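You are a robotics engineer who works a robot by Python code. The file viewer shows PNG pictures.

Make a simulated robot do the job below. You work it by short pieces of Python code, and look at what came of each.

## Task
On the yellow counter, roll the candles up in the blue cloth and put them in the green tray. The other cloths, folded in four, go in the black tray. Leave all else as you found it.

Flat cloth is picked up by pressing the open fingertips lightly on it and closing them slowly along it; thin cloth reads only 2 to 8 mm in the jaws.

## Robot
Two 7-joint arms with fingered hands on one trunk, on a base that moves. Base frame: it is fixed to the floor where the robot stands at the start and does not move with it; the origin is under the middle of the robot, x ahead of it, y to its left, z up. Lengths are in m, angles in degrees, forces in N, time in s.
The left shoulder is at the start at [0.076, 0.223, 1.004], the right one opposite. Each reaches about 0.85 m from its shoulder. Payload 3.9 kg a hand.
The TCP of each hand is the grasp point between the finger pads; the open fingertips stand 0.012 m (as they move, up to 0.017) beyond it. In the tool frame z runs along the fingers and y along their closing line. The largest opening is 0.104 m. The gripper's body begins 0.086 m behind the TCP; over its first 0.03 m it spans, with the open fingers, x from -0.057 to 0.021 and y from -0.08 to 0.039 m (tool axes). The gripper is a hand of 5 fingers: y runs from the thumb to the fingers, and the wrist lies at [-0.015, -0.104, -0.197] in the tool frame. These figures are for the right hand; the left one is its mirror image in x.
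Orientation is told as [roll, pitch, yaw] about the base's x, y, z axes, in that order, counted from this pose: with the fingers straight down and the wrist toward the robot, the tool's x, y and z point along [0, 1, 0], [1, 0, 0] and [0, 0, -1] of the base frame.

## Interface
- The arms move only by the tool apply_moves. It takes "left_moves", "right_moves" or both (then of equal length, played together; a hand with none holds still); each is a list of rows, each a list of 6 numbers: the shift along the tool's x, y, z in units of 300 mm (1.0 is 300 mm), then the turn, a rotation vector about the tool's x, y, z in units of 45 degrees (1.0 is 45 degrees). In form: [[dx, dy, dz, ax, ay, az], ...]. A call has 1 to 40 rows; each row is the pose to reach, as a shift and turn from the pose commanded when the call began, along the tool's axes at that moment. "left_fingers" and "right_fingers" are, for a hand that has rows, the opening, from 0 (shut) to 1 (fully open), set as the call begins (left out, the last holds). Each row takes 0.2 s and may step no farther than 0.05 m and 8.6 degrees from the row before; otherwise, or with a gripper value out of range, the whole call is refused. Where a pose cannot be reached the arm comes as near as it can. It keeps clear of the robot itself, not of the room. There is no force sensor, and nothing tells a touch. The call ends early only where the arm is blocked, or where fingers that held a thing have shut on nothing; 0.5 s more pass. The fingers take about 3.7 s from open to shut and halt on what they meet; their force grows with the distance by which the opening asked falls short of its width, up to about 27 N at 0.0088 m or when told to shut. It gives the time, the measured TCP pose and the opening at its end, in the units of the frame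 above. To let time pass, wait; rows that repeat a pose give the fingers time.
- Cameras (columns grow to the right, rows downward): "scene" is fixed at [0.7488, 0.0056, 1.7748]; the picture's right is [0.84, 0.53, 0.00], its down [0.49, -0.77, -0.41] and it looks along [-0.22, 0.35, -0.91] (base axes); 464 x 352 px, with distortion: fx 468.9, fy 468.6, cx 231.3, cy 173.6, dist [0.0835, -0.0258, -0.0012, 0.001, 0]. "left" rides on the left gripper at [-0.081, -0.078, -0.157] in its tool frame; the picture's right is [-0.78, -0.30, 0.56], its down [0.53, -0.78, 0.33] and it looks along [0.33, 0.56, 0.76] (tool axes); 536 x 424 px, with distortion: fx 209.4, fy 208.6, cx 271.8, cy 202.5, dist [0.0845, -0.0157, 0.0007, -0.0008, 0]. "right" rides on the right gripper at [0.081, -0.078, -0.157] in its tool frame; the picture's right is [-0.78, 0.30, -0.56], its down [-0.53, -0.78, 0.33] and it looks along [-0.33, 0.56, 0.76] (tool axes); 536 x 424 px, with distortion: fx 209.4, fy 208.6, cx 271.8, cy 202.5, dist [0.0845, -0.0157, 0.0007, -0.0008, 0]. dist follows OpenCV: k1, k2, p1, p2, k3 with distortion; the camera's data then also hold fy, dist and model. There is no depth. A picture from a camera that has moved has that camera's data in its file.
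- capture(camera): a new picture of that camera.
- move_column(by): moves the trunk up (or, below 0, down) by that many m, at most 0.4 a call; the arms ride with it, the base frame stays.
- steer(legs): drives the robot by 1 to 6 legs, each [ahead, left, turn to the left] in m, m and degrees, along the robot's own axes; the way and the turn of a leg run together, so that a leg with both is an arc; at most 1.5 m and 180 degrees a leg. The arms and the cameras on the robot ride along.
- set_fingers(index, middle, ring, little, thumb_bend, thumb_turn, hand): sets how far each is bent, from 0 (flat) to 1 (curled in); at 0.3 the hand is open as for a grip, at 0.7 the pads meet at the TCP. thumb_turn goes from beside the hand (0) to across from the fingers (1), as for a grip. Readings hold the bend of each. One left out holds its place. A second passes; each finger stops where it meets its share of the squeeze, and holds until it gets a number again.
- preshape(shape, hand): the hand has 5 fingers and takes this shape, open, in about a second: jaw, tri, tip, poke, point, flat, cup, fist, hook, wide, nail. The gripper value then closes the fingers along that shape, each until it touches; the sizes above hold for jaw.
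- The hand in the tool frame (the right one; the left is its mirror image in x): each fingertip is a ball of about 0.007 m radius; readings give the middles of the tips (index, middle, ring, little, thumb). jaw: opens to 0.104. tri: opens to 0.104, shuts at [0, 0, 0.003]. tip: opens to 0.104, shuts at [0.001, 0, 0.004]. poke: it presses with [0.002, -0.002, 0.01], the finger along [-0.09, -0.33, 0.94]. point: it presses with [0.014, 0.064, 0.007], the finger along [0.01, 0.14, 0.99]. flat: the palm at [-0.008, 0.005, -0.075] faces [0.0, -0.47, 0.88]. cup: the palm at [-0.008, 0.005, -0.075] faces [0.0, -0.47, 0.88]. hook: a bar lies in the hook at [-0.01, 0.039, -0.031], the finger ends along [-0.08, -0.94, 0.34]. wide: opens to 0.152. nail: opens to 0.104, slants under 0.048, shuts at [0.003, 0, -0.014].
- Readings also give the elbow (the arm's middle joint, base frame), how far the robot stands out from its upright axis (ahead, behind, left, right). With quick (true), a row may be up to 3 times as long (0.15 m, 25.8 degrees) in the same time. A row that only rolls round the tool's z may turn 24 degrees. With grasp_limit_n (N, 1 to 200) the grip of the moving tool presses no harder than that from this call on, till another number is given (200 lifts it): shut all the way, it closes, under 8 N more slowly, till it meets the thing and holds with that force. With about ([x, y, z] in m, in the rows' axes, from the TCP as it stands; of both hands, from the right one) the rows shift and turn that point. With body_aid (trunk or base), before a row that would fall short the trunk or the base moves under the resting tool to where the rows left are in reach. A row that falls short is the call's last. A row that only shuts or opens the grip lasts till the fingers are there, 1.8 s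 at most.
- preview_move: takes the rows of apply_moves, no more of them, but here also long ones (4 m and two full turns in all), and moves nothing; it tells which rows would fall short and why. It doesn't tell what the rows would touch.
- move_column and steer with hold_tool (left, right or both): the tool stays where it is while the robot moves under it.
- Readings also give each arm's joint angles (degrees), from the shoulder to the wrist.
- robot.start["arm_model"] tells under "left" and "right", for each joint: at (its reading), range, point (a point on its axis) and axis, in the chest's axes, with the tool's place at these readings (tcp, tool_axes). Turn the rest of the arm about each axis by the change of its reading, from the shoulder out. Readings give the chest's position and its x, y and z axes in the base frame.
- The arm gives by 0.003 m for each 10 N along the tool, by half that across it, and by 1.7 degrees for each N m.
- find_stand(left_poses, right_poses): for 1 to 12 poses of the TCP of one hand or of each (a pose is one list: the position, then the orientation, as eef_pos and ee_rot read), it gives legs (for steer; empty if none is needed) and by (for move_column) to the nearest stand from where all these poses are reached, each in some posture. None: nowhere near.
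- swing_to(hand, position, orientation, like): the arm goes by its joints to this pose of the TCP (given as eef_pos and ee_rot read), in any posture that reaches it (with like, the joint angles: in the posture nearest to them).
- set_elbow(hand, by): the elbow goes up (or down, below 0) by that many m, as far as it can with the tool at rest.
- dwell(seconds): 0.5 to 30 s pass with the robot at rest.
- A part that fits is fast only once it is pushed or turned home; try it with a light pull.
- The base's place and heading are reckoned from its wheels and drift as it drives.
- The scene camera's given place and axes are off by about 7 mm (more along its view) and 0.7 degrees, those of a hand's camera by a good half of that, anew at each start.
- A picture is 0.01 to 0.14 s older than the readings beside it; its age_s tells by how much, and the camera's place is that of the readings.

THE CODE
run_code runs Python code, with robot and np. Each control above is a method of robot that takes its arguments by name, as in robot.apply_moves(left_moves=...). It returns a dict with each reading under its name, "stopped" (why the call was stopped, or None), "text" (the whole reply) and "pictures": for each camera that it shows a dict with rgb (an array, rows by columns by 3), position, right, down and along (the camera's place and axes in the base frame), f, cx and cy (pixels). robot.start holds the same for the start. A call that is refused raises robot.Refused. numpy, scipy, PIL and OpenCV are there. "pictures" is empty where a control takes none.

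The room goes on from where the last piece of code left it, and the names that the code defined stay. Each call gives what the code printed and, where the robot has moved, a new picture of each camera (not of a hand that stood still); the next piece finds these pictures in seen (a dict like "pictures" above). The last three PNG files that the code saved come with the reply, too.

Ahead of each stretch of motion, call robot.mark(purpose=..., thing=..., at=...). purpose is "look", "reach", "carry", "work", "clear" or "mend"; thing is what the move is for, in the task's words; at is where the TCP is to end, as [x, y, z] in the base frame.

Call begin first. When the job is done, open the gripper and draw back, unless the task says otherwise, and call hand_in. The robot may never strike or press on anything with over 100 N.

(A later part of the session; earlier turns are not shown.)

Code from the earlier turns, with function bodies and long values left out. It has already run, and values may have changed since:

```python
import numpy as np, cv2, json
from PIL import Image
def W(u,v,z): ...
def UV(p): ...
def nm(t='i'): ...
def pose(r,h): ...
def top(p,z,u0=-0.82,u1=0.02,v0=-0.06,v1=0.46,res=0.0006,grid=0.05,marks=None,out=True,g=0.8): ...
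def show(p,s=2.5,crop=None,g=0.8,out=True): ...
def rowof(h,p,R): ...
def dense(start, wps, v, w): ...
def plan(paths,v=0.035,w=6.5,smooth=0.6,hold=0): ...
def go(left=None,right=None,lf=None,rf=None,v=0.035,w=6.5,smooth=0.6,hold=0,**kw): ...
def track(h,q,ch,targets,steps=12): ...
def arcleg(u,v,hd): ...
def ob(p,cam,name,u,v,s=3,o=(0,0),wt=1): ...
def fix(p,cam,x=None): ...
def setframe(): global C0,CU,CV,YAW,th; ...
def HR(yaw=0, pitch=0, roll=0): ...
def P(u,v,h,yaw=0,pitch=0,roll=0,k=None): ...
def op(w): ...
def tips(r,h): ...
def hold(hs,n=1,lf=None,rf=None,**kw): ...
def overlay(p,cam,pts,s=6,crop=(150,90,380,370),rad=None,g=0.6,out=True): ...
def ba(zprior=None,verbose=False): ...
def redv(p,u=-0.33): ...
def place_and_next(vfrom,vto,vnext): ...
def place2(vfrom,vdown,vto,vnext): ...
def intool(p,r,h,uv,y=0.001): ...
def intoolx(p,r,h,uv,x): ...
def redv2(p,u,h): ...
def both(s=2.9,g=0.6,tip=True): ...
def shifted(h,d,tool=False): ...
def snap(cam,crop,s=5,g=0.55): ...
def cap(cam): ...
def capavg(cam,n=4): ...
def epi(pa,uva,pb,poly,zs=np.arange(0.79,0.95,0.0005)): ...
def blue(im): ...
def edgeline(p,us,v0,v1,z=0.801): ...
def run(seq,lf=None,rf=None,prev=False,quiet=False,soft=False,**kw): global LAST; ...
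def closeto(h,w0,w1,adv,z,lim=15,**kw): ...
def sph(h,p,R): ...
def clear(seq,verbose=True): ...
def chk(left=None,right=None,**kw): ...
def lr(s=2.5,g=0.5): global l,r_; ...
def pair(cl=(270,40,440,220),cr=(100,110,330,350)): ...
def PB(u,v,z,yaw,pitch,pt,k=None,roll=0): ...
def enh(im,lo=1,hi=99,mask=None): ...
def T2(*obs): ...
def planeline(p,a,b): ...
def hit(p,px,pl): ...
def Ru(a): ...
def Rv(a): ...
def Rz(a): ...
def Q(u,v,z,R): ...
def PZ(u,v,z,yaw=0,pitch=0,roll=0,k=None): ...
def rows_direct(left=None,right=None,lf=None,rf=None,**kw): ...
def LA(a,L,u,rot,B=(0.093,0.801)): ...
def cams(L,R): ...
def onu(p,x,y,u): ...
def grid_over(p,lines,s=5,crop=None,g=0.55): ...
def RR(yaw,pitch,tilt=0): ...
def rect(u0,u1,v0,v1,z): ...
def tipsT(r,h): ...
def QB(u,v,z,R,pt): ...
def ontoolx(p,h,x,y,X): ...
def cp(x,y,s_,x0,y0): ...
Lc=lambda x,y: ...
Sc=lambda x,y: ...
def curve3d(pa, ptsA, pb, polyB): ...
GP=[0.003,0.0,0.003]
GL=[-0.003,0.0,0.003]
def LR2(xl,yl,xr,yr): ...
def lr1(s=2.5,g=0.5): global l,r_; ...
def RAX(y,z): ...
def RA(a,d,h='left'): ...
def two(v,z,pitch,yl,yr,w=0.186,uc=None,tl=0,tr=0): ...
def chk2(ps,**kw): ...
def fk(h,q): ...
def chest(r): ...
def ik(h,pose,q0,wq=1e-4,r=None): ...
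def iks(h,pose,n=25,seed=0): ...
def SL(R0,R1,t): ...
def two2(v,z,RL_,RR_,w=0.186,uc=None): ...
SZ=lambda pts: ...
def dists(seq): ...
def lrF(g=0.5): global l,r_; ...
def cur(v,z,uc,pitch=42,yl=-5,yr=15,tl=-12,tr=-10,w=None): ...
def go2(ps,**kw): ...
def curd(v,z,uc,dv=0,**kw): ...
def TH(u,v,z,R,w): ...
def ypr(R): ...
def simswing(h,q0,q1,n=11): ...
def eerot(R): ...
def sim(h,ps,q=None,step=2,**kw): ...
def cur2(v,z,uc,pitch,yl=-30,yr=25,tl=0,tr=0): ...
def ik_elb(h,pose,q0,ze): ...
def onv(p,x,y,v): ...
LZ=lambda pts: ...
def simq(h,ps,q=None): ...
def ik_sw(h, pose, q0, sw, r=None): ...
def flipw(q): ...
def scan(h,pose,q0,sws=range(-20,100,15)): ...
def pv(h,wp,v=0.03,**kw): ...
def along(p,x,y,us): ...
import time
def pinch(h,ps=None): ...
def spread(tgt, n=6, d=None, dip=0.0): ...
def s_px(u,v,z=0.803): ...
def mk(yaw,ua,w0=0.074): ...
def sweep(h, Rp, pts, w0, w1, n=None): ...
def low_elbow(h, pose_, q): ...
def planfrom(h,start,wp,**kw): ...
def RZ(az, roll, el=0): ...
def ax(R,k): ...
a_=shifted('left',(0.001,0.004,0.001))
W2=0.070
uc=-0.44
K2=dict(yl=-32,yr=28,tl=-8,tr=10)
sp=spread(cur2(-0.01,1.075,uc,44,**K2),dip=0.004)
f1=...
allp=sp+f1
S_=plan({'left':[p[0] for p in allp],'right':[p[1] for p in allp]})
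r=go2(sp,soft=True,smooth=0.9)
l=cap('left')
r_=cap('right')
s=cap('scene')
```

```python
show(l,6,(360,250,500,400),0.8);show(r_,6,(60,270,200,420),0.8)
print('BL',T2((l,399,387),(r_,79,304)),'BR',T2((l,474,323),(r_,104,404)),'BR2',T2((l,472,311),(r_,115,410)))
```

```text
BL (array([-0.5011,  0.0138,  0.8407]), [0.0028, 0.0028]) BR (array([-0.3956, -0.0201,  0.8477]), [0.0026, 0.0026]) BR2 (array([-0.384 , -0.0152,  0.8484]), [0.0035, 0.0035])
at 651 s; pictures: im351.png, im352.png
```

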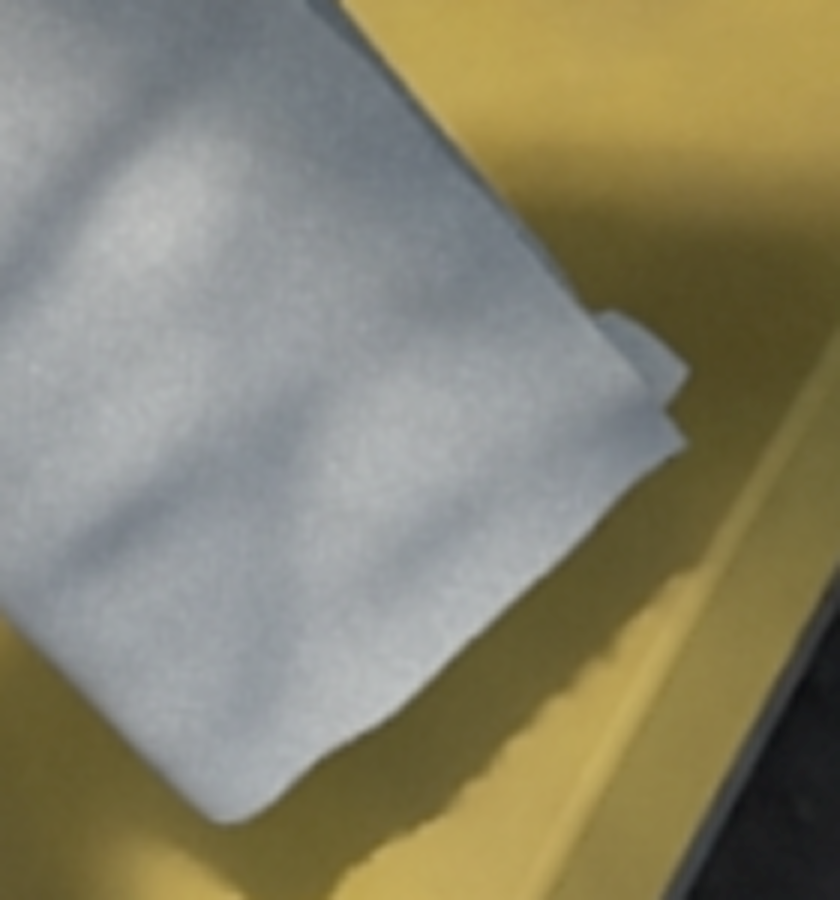

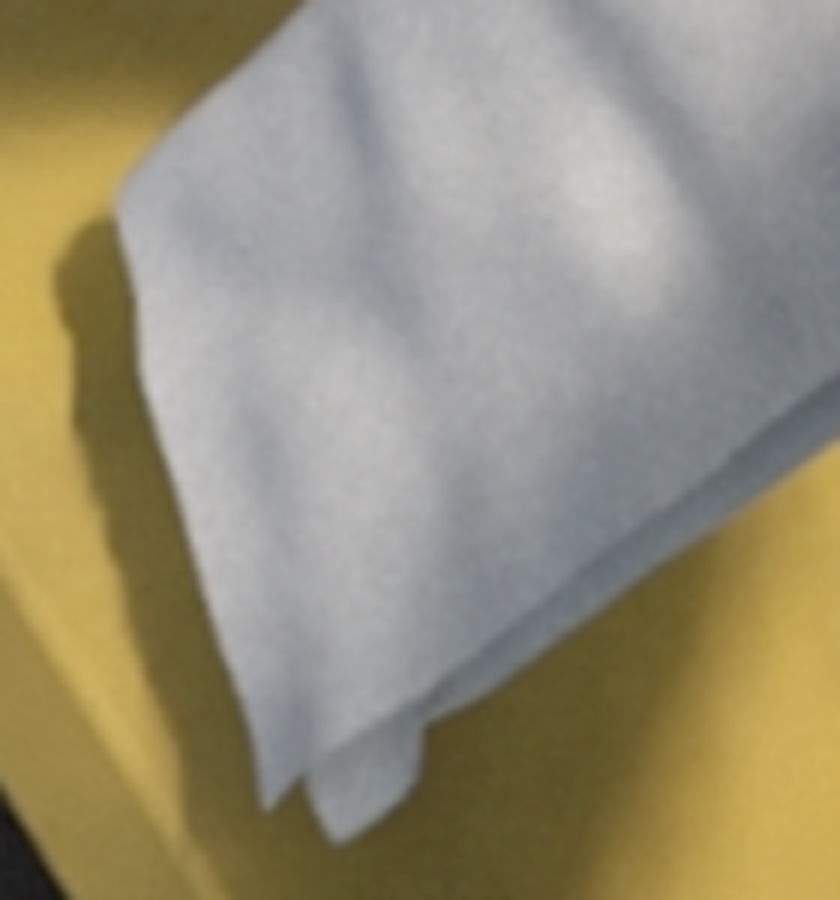

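```python
W2=0.072
f1=[cur2(v,z,uc,42,**K2) for v,z in[(-0.045,1.055),(-0.045,0.96),(-0.003,0.91),(0.085,0.866),(0.160,0.845)]]
clear(plan({'left':[p[0] for p in f1],'right':[p[1] for p in f1]},v=0.026))
r=go2(f1,v=0.026,soft=True)
lr1(g=0.8)
s=cap('scene');top(s,0.803,u0=-0.62,u1=-0.25,v0=-0.08,v1=0.22,res=0.0004)
```

```text
clear {'hands': (0.028, 0, (7, 7))}
t 654.5 stopped None
  left uvz [-0.4771  0.1593  0.8499] rot [8.3, -37.8, 64.1] w 0.0 elb [-0.85 -0.17  0.99] q [38, 7, -66, 71, -34, -31, 70]
  right uvz [-0.4016  0.1595  0.8477] rot [-11.0, -37.0, 136.6] w 0.0 elb [-0.2  -0.3   1.01] q [29, 37, -47, 80, 75, -6, -38]
at 655 s; pictures: scene, right, left, i353.png, top354.png
```

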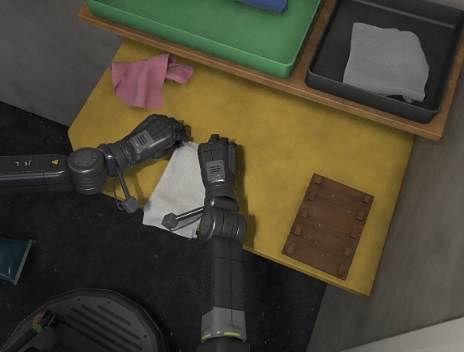

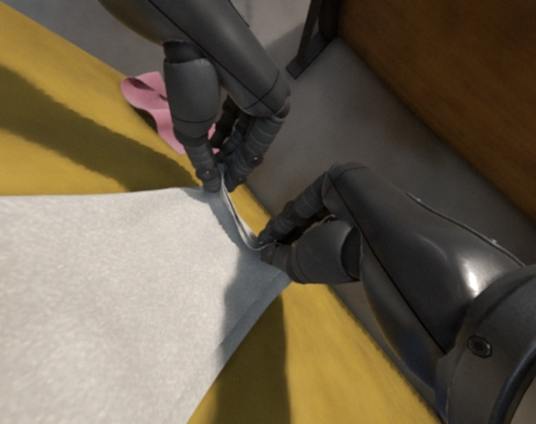

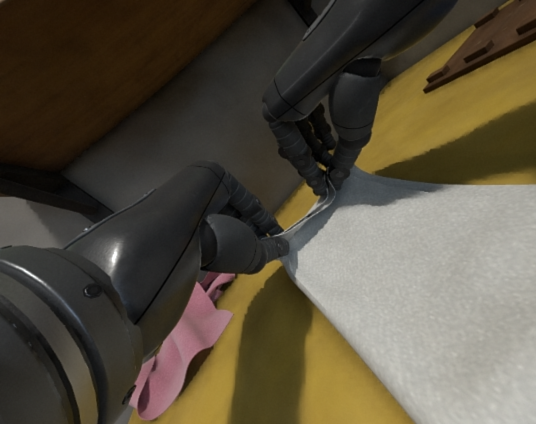

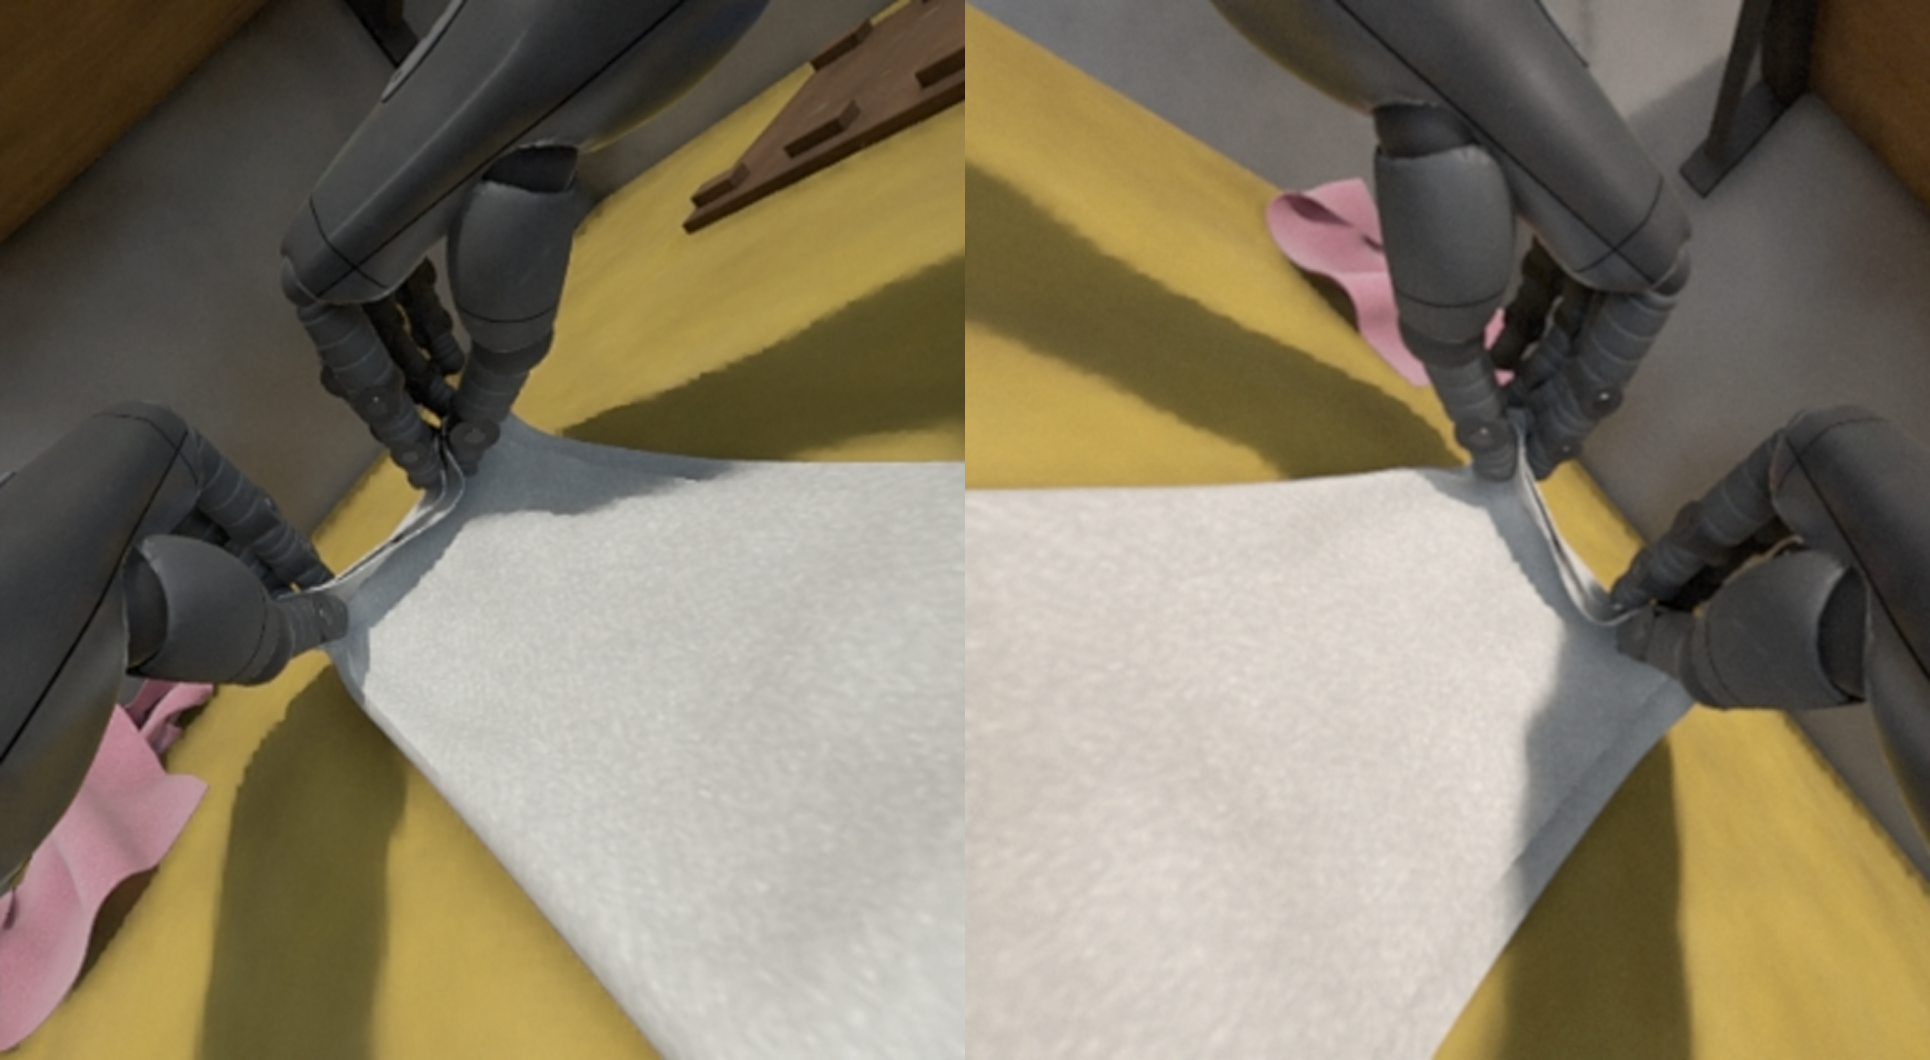

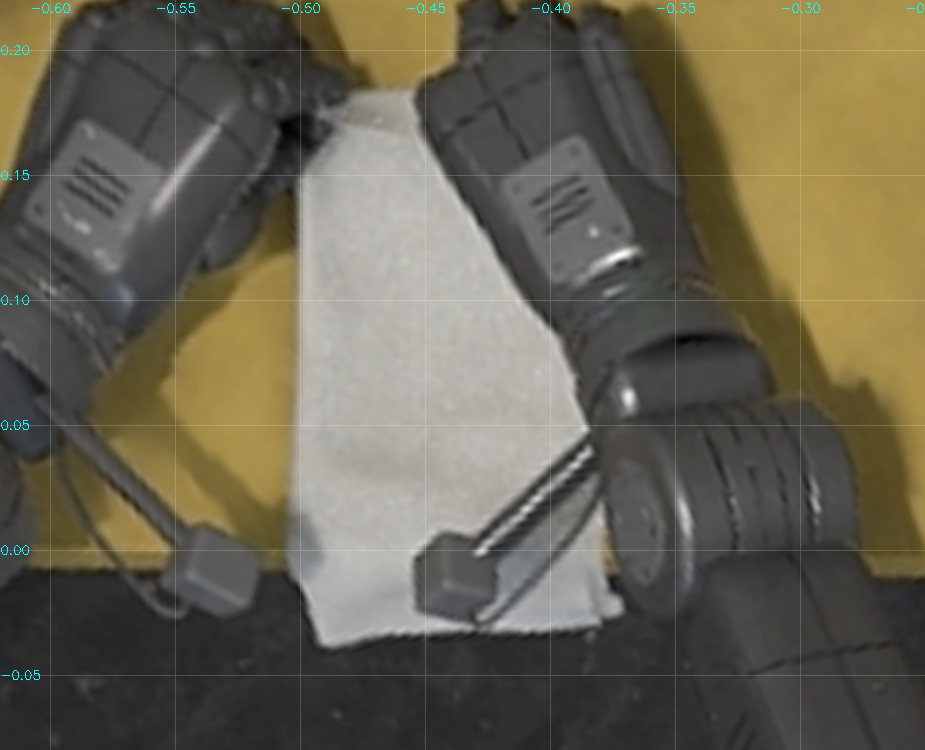

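```python
f2=[cur2(v,z,u_,p_,**K2) for v,z,u_,p_ in[(0.178,0.848,uc,42),(0.152,0.878,uc,42),(0.08,0.892,uc-0.001,42),(0.012,0.866,uc-0.003,44),(-0.016,0.829,uc-0.004,48)]]
S_=plan({'left':[p[0] for p in f2],'right':[p[1] for p in f2]},v=0.02,smooth=0.4);clear(S_);print(max(pinch('left',x)[1] for x in S_['left']))
for h in('left','right'):
    o=simq(h,S_[h]);print(h,round(max(x[1] for x in o),4),o[-1][0].round().astype(int),o[-1][2].round(2),[int(x[0][5]) for x in o])
r=go2(f2,v=0.02,smooth=0.4,soft=True)
lr1(g=0.8)
s=cap('scene');top(s,0.803,u0=-0.62,u1=-0.25,v0=-0.08,v1=0.22,res=0.0004)
```

```text
clear {'hands': (0.028, 0, (7, 7))}
0.170434827970045
left 0.0 [ 20  15 -75  95 -58 -47  80] [-0.9  -0.26  0.94] [-29, -31, -34, -38, -41, -44, -46, -48, -49, -49, -50, -49, -47, -47]
right 0.0 [ -8  45 -31 106  47   6 -22] [-0.17 -0.46  1.  ] [-5, -9, -13, -16, -18, -19, -20, -19, -17, -15, -11, -5, 1, 6]
t 658.7 stopped None
  left uvz [-0.4823 -0.0179  0.8335] rot [9.2, -43.8, 62.9] w 0.0 elb [-0.9  -0.26  0.94] q [20, 14, -75, 95, -59, -47, 80]
  right uvz [-0.4049 -0.0182  0.8323] rot [-11.9, -42.8, 137.9] w 0.0 elb [-0.18 -0.46  1.  ] q [-8, 46, -30, 106, 47, 7, -22]
at 659 s; pictures: scene, right, left, i355.png, top356.png
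```

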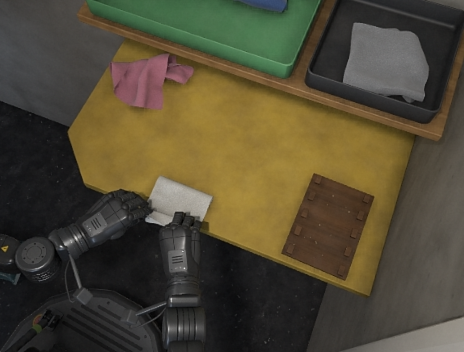

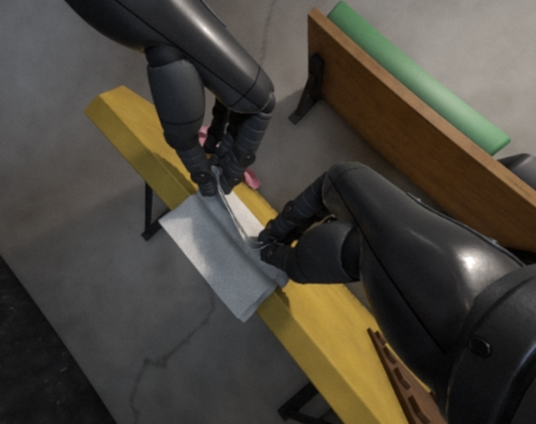

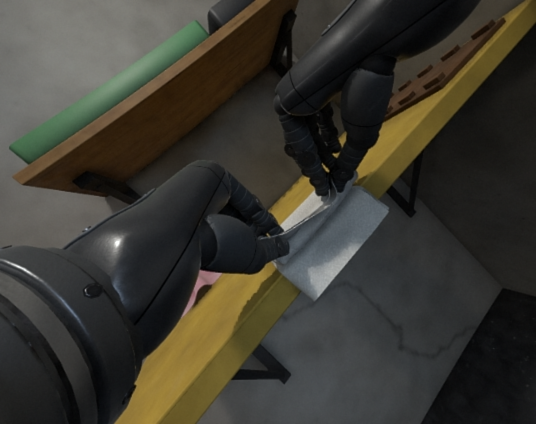

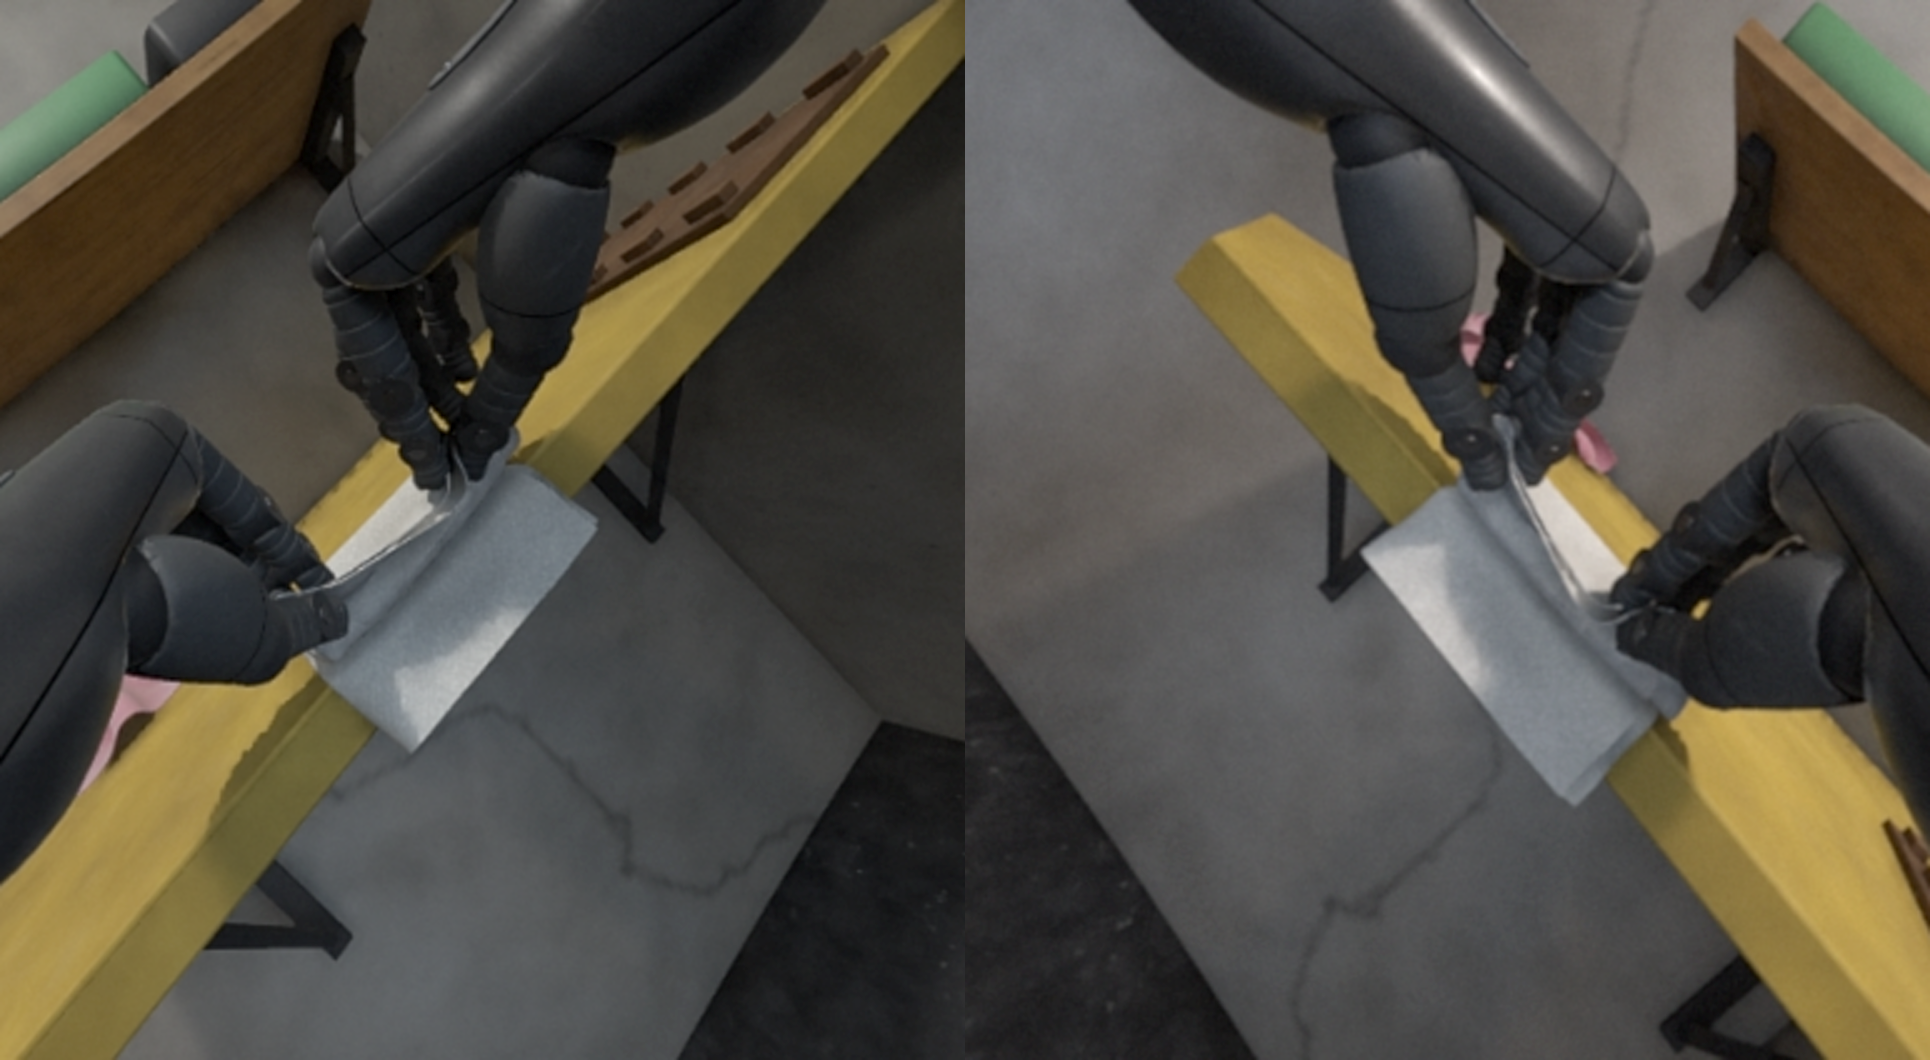

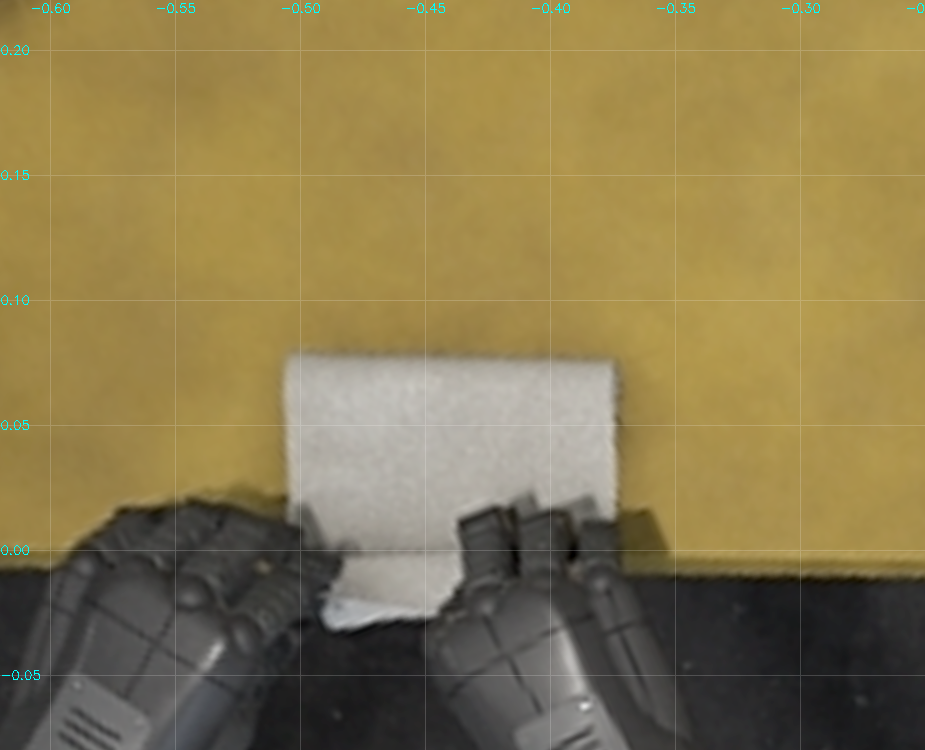

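```python
print('BL',LR2(412,752,1362,550),'BR',LR2(597,525,1573,803))
print('top hem L',LR2(272,596,1500,420),'top hem mid',LR2(400,543,1555,560))
print(pinch('left'),pinch('right'))
```

```text
BL (array([-0.4958, -0.0225,  0.7682]), [0.0023, 0.0023]) BR (array([-0.3722, -0.0113,  0.7614]), [0.0023, 0.0023])
top hem L (array([-0.4916, -0.0264,  0.8441]), [0.0038, 0.0038]) top hem mid (array([-0.4424, -0.0161,  0.8204]), [0.0032, 0.0032])
[-0.48  -0.016  0.829] [-0.408 -0.016  0.829]
at 659 s; pictures: none, as the robot has not moved
```

```python
robot.mark(purpose='clear',thing='white cloth',at=list(map(float,W(-0.43,-0.07,0.80))))
a_=shifted('left',(0,-0.004,-0.002));b_=shifted('right',(0,-0.004,-0.002))
r=run({'left':[a_]*5,'right':[b_]*5},lf=op(0.04),rf=op(0.085),soft=True,quiet=True)
Rp=RR(2,62)
Lw=[QB(-0.50,-0.048,0.84,RR(-32,48,-8),GL),QB(-0.57,-0.045,0.875,RR(-34,46,-4),GL),QB(-0.66,0.04,0.94,RR(-40,42,0),GL)]
Rw_=[QB(-0.39,-0.052,0.835,RR(26,50,8),GP),QB(-0.40,-0.075,0.815,RR(14,58,3),GP),TH(-0.432,-0.085,0.745,Rp,0.085)]
S_=plan({'left':Lw,'right':Rw_},v=0.028);clear(S_)
for h in('left','right'):
    o=simq(h,S_[h]);print(h,round(max(x[1] for x in o),4),o[-1][0].round().astype(int),o[-1][2].round(2),[int(x[0][5]) for x in o])
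r=go(left=Lw,right=Rw_,v=0.028,soft=True)
lr1(g=0.7)
s=cap('scene');top(s,0.803,u0=-0.62,u1=-0.25,v0=-0.08,v1=0.17,res=0.0004)
show(r_,6,(140,150,330,320),0.6)
```

```text
clear {}
left 0.0 [ 32  53 -68 120 -30 -28  84] [-1.08 -0.24  1.07] [-48, -49, -49, -47, -46, -43, -41, -37, -33, -30, -27]
right 0.0 [-20  21 -29  91  43  42 -32] [-0.3  -0.52  0.94] [9, 14, 20, 26, 31, 34, 35, 37, 39, 40, 42]
t 663.7 stopped None
  left uvz [-0.6632  0.0392  0.9425] rot [-0.2, -42.3, 61.6] w 0.0403 elb [-1.08 -0.23  1.06] q [32, 53, -68, 120, -30, -28, 83]
  right uvz [-0.4341 -0.065   0.7922] rot [-0.1, -62.1, 103.6] w 0.084 elb [-0.3  -0.52  0.95] q [-20, 22, -30, 92, 44, 43, -32]
at 664 s; pictures: scene, right, left, i357.png, top358.png, im359.png
```

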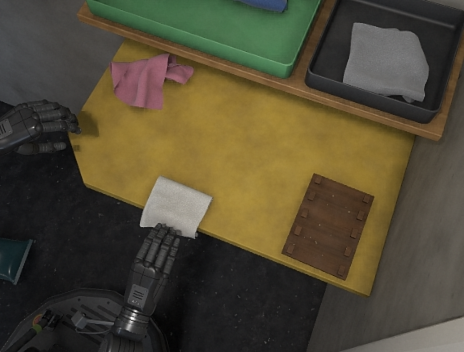

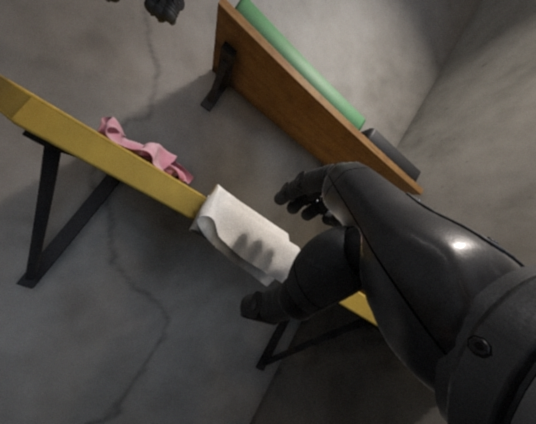

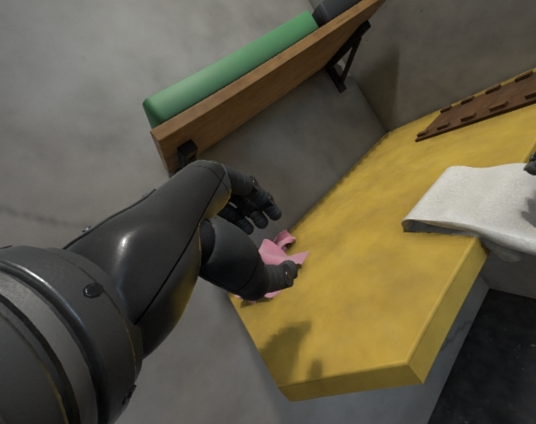

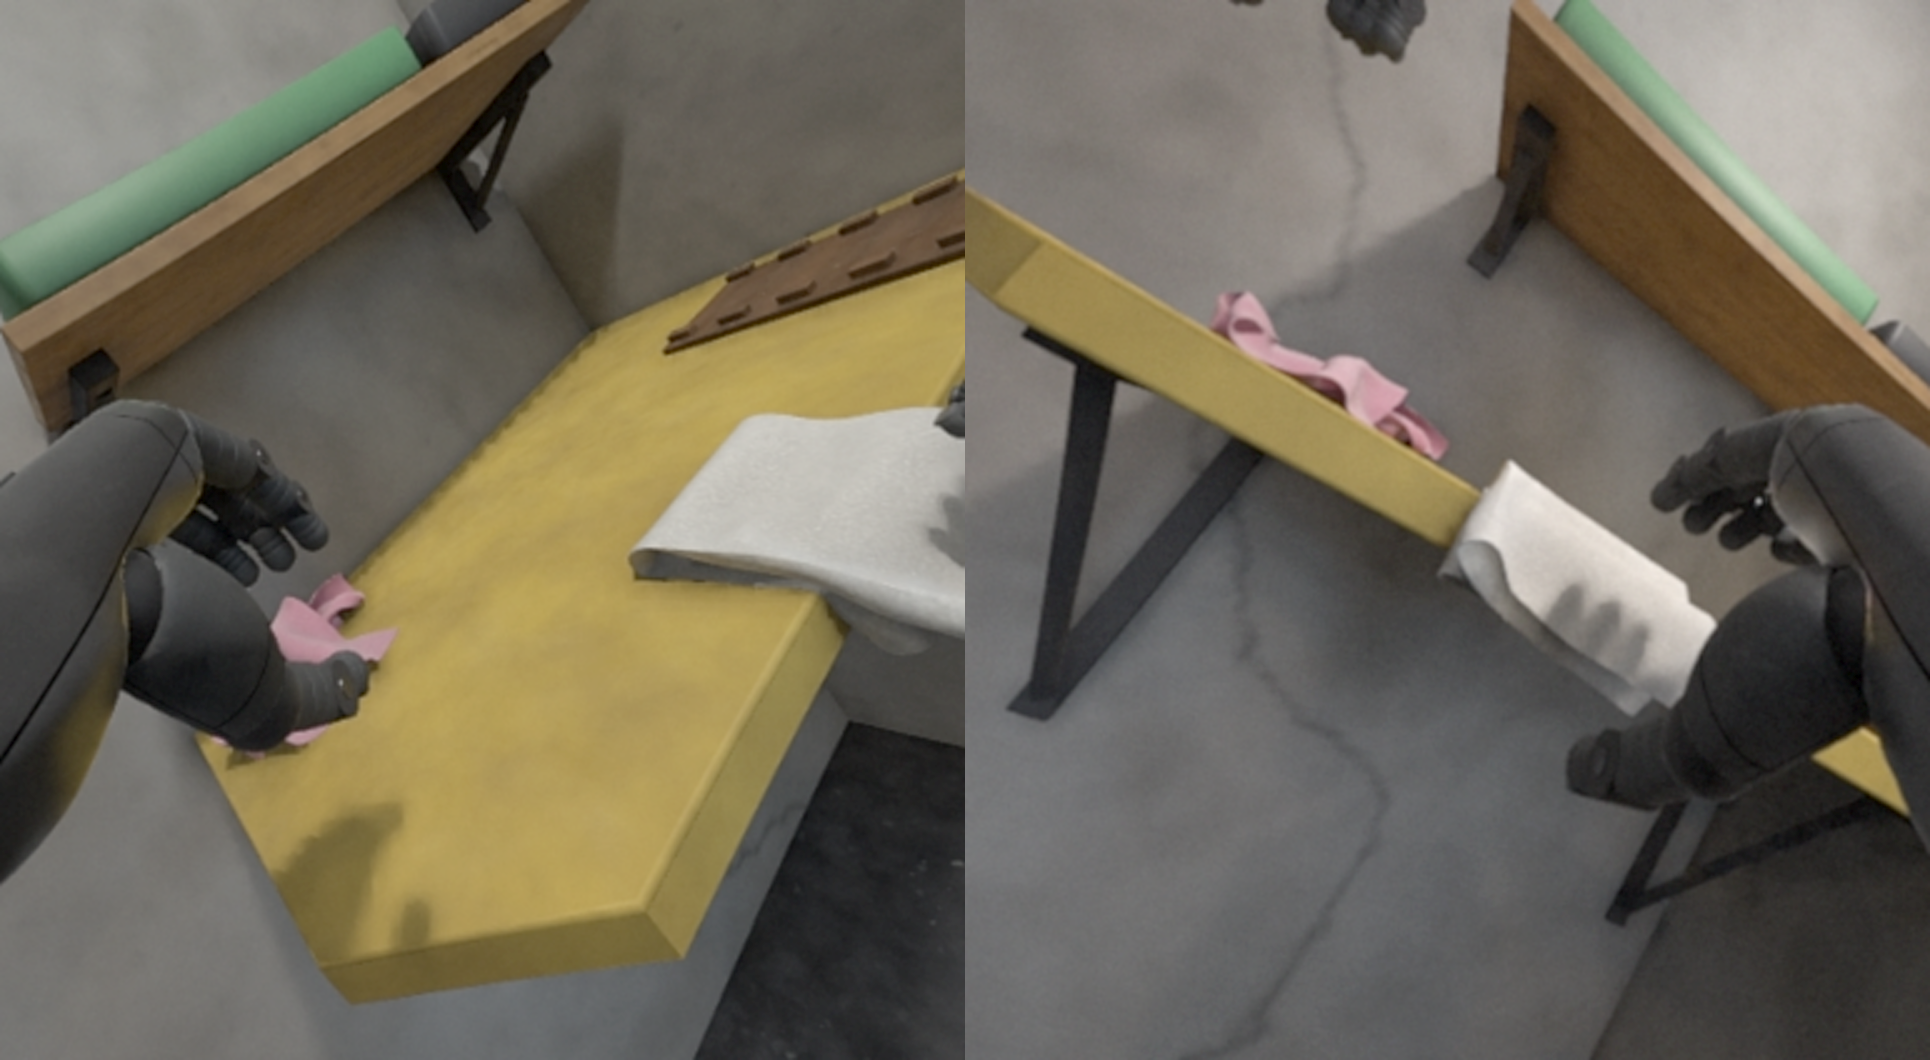

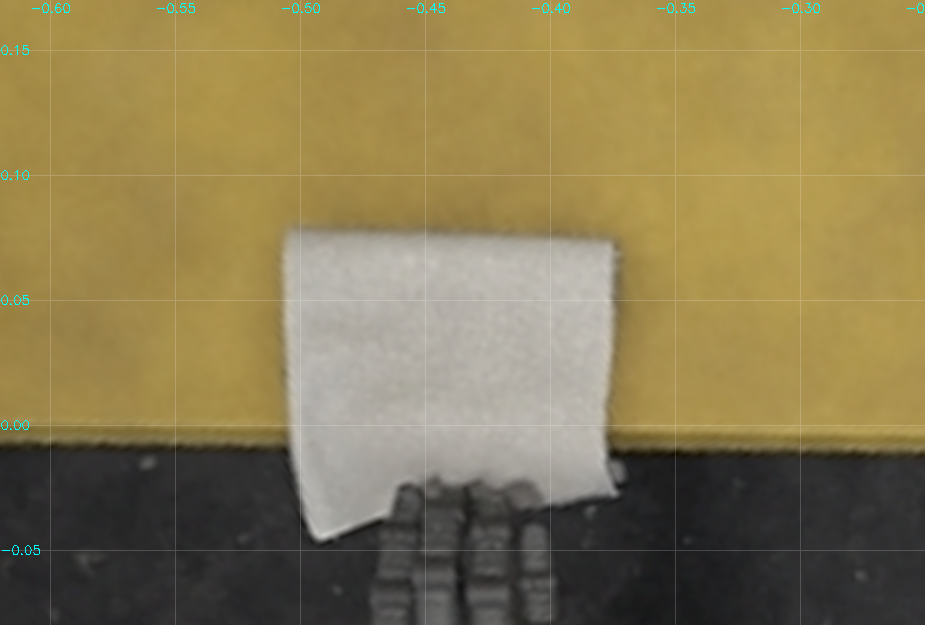

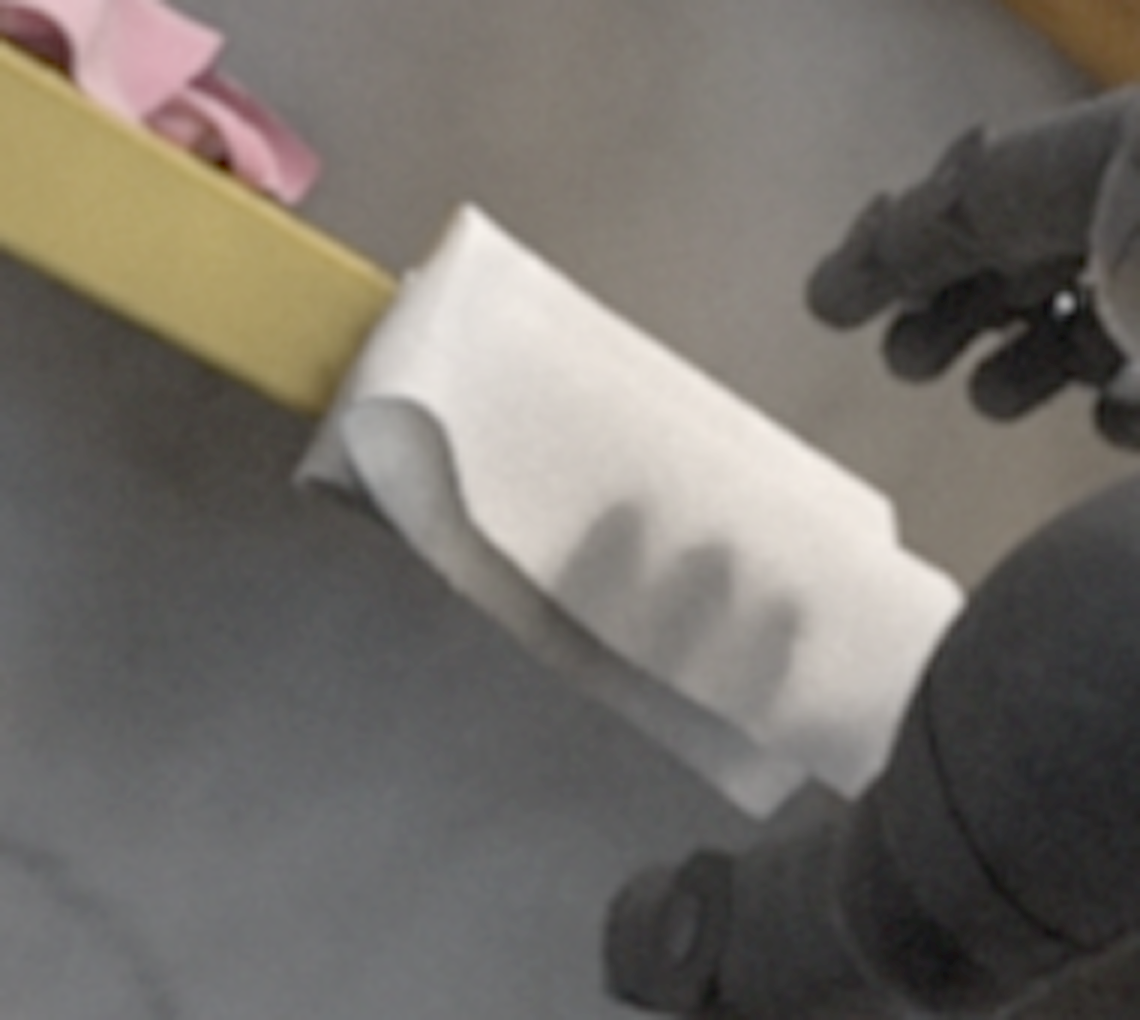

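```python
for (x,y) in [(295,480),(450,585),(600,700),(765,822),(560,605),(760,745)]:
    X,Y=cp(x,y,6,140,150);print((x,y),[onv(r_,X,Y,v) for v in (-0.03,-0.015,-0.005)])
Rp=RR(2,62);UP=-0.441;w0=0.08
app=[TH(UP+0.003,-0.05,0.740,Rp,w0),TH(UP,0.002,0.740,Rp,w0)]
pp=TH(UP,-0.0105,0.80,Rp,0.02)
UT=-0.15
for car in([QB(UP,0.012,0.865,RR(6,62),GP),QB(-0.42,0.05,1.0,RR(12,52),GP),QB(-0.32,0.08,1.20,RR(10,46),GP),QB(-0.22,0.135,1.315,RR(3,42),GP),QB(UT,0.24,1.32,RR(-2,38),GP),QB(UT,0.33,1.285,RR(-2,36),GP)],
           [QB(UP,0.012,0.865,RR(2,58),GP),QB(-0.42,0.05,1.0,RR(3,45),GP),QB(-0.32,0.08,1.20,RR(5,42),GP),QB(-0.22,0.135,1.315,RR(3,40),GP),QB(UT,0.24,1.32,RR(-2,38),GP),QB(UT,0.33,1.285,RR(-2,36),GP)]):
    o=simq('right',plan({'right':app+[pp]+car},v=0.03)['right']);print(round(max(x[1] for x in o),4),[x[0][4:6].round().astype(int).tolist() for x in o[::2]],[float(x[2][0].round(2)) for x in o[::2]],pv('right',app+[pp]+car))
```

```text
(295, 480) [array([-0.5   , -0.03  ,  0.7613]), array([-0.4992, -0.015 ,  0.7588]), array([-0.4986, -0.005 ,  0.7571])]
(450, 585) [array([-0.4704, -0.03  ,  0.758 ]), array([-0.4675, -0.015 ,  0.7553]), array([-0.4656, -0.005 ,  0.7535])]
(600, 700) [array([-0.4378, -0.03  ,  0.7529]), array([-0.4326, -0.015 ,  0.7498]), array([-0.4291, -0.005 ,  0.7478])]
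(765, 822) [array([-0.3991, -0.03  ,  0.7477]), array([-0.3911, -0.015 ,  0.7443]), array([-0.3858, -0.005 ,  0.742 ])]
(560, 605) [array([-0.4528, -0.03  ,  0.7635]), array([-0.4486, -0.015 ,  0.7611]), array([-0.4458, -0.005 ,  0.7596])]
(760, 745) [array([-0.4075, -0.03  ,  0.7589]), array([-0.4001, -0.015 ,  0.7562]), array([-0.3952, -0.005 ,  0.7544])]
0.0 [[45, 42], [45, 39], [47, 33], [51, 20], [49, -6], [40, -29], [35, -45], [33, -57], [34, -68], [36, -77], [36, -83], [36, -85], [34, -85], [32, -79], [29, -71], [28, -61], [29, -47]] [-0.3, -0.32, -0.31, -0.31, -0.35, -0.39, -0.39, -0.36, -0.33, -0.3, -0.27, -0.25, -0.24, -0.24, -0.24, -0.25, -0.26] (33, 'every row is in reach\nright ')
0.0 [[45, 42], [45, 39], [48, 32], [51, 10], [38, -19], [24, -42], [18, -57], [17, -70], [18, -82], [20, -91], [21, -95], [22, -96], [21, -94], [19, -86], [17, -75], [16, -63], [16, -49]] [-0.3, -0.32, -0.32, -0.37, -0.46, -0.5, -0.49, -0.47, -0.43, -0.39, -0.36, -0.33, -0.31, -0.29, -0.28, -0.28, -0.27] (33, 'every row is in reach\nright ')
at 664 s; pictures: scene
```

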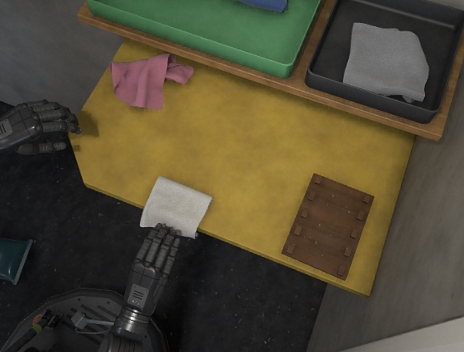

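```python
robot.mark(purpose='reach',thing='white cloth (folded packet)',at=list(map(float,W(UP,-0.004,0.817))))
w0=0.086
r=go(right=[TH(UP+0.003,-0.055,0.734,Rp,w0),TH(UP,0.003,0.735,Rp,w0)],rf=op(w0),v=0.02,soft=True,quiet=True)
r_=cap('right');a=show(r_,5,(150,150,340,340),0.6,False)
pts=[(UP,0.003,0.735),(UP,0.001,0.757),(UP,-0.011,0.767),(UP,-0.013,0.785),(UP,-0.0115,0.799)]
r=run({'right':sweep('right',Rp,pts,w0,0.022)},rf=op(0.022),soft=True)
r_=capavg('right',2);Image.fromarray(np.hstack([a,show(r_,5,(150,150,340,340),0.5,False)])).save(nm())
l=cap('left');show(l,5,(376,130,536,290),0.7)
print([UV(t).round(3) for t in tips(r,'right')])
```

```text
!! stopped in row 12 (right hand): the held thing left the tool; the commanded pose is now the measured one {'right': 0.0013}
t 668.6 stopped stopped in row 12 (right hand): the held thing left the tool; the commanded pose is now the measured one
  left uvz [-0.6633  0.0394  0.9425] rot [-0.2, -42.3, 61.6] w 0.0403 elb [-1.08 -0.23  1.06] q [32, 53, -68, 120, -31, -28, 84]
  right uvz [-0.4419 -0.0063  0.8176] rot [-0.1, -62.1, 103.6] w 0.0208 elb [-0.31 -0.49  0.93] q [-14, 18, -27, 92, 47, 34, -36]
t 668.6 stopped stopped in row 12 (right hand): the held thing left the tool; the commanded pose is now the measured one
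  left uvz [-0.6633  0.0394  0.9425] rot [-0.2, -42.3, 61.6] w 0.0403 elb [-1.08 -0.23  1.06] q [32, 53, -68, 120, -31, -28, 84]
  right uvz [-0.4419 -0.0063  0.8176] rot [-0.1, -62.1, 103.6] w 0.0208 elb [-0.31 -0.49  0.93] q [-14, 18, -27, 92, 47, 34, -36]
[array([-0.448,  0.005,  0.831]), array([-0.432,  0.005,  0.832]), array([-0.414,  0.003,  0.833]), array([-0.399, -0.006,  0.841]), array([-0.441, -0.013,  0.8  ])]
at 669 s; pictures: scene, right, i360.png, im361.png
```

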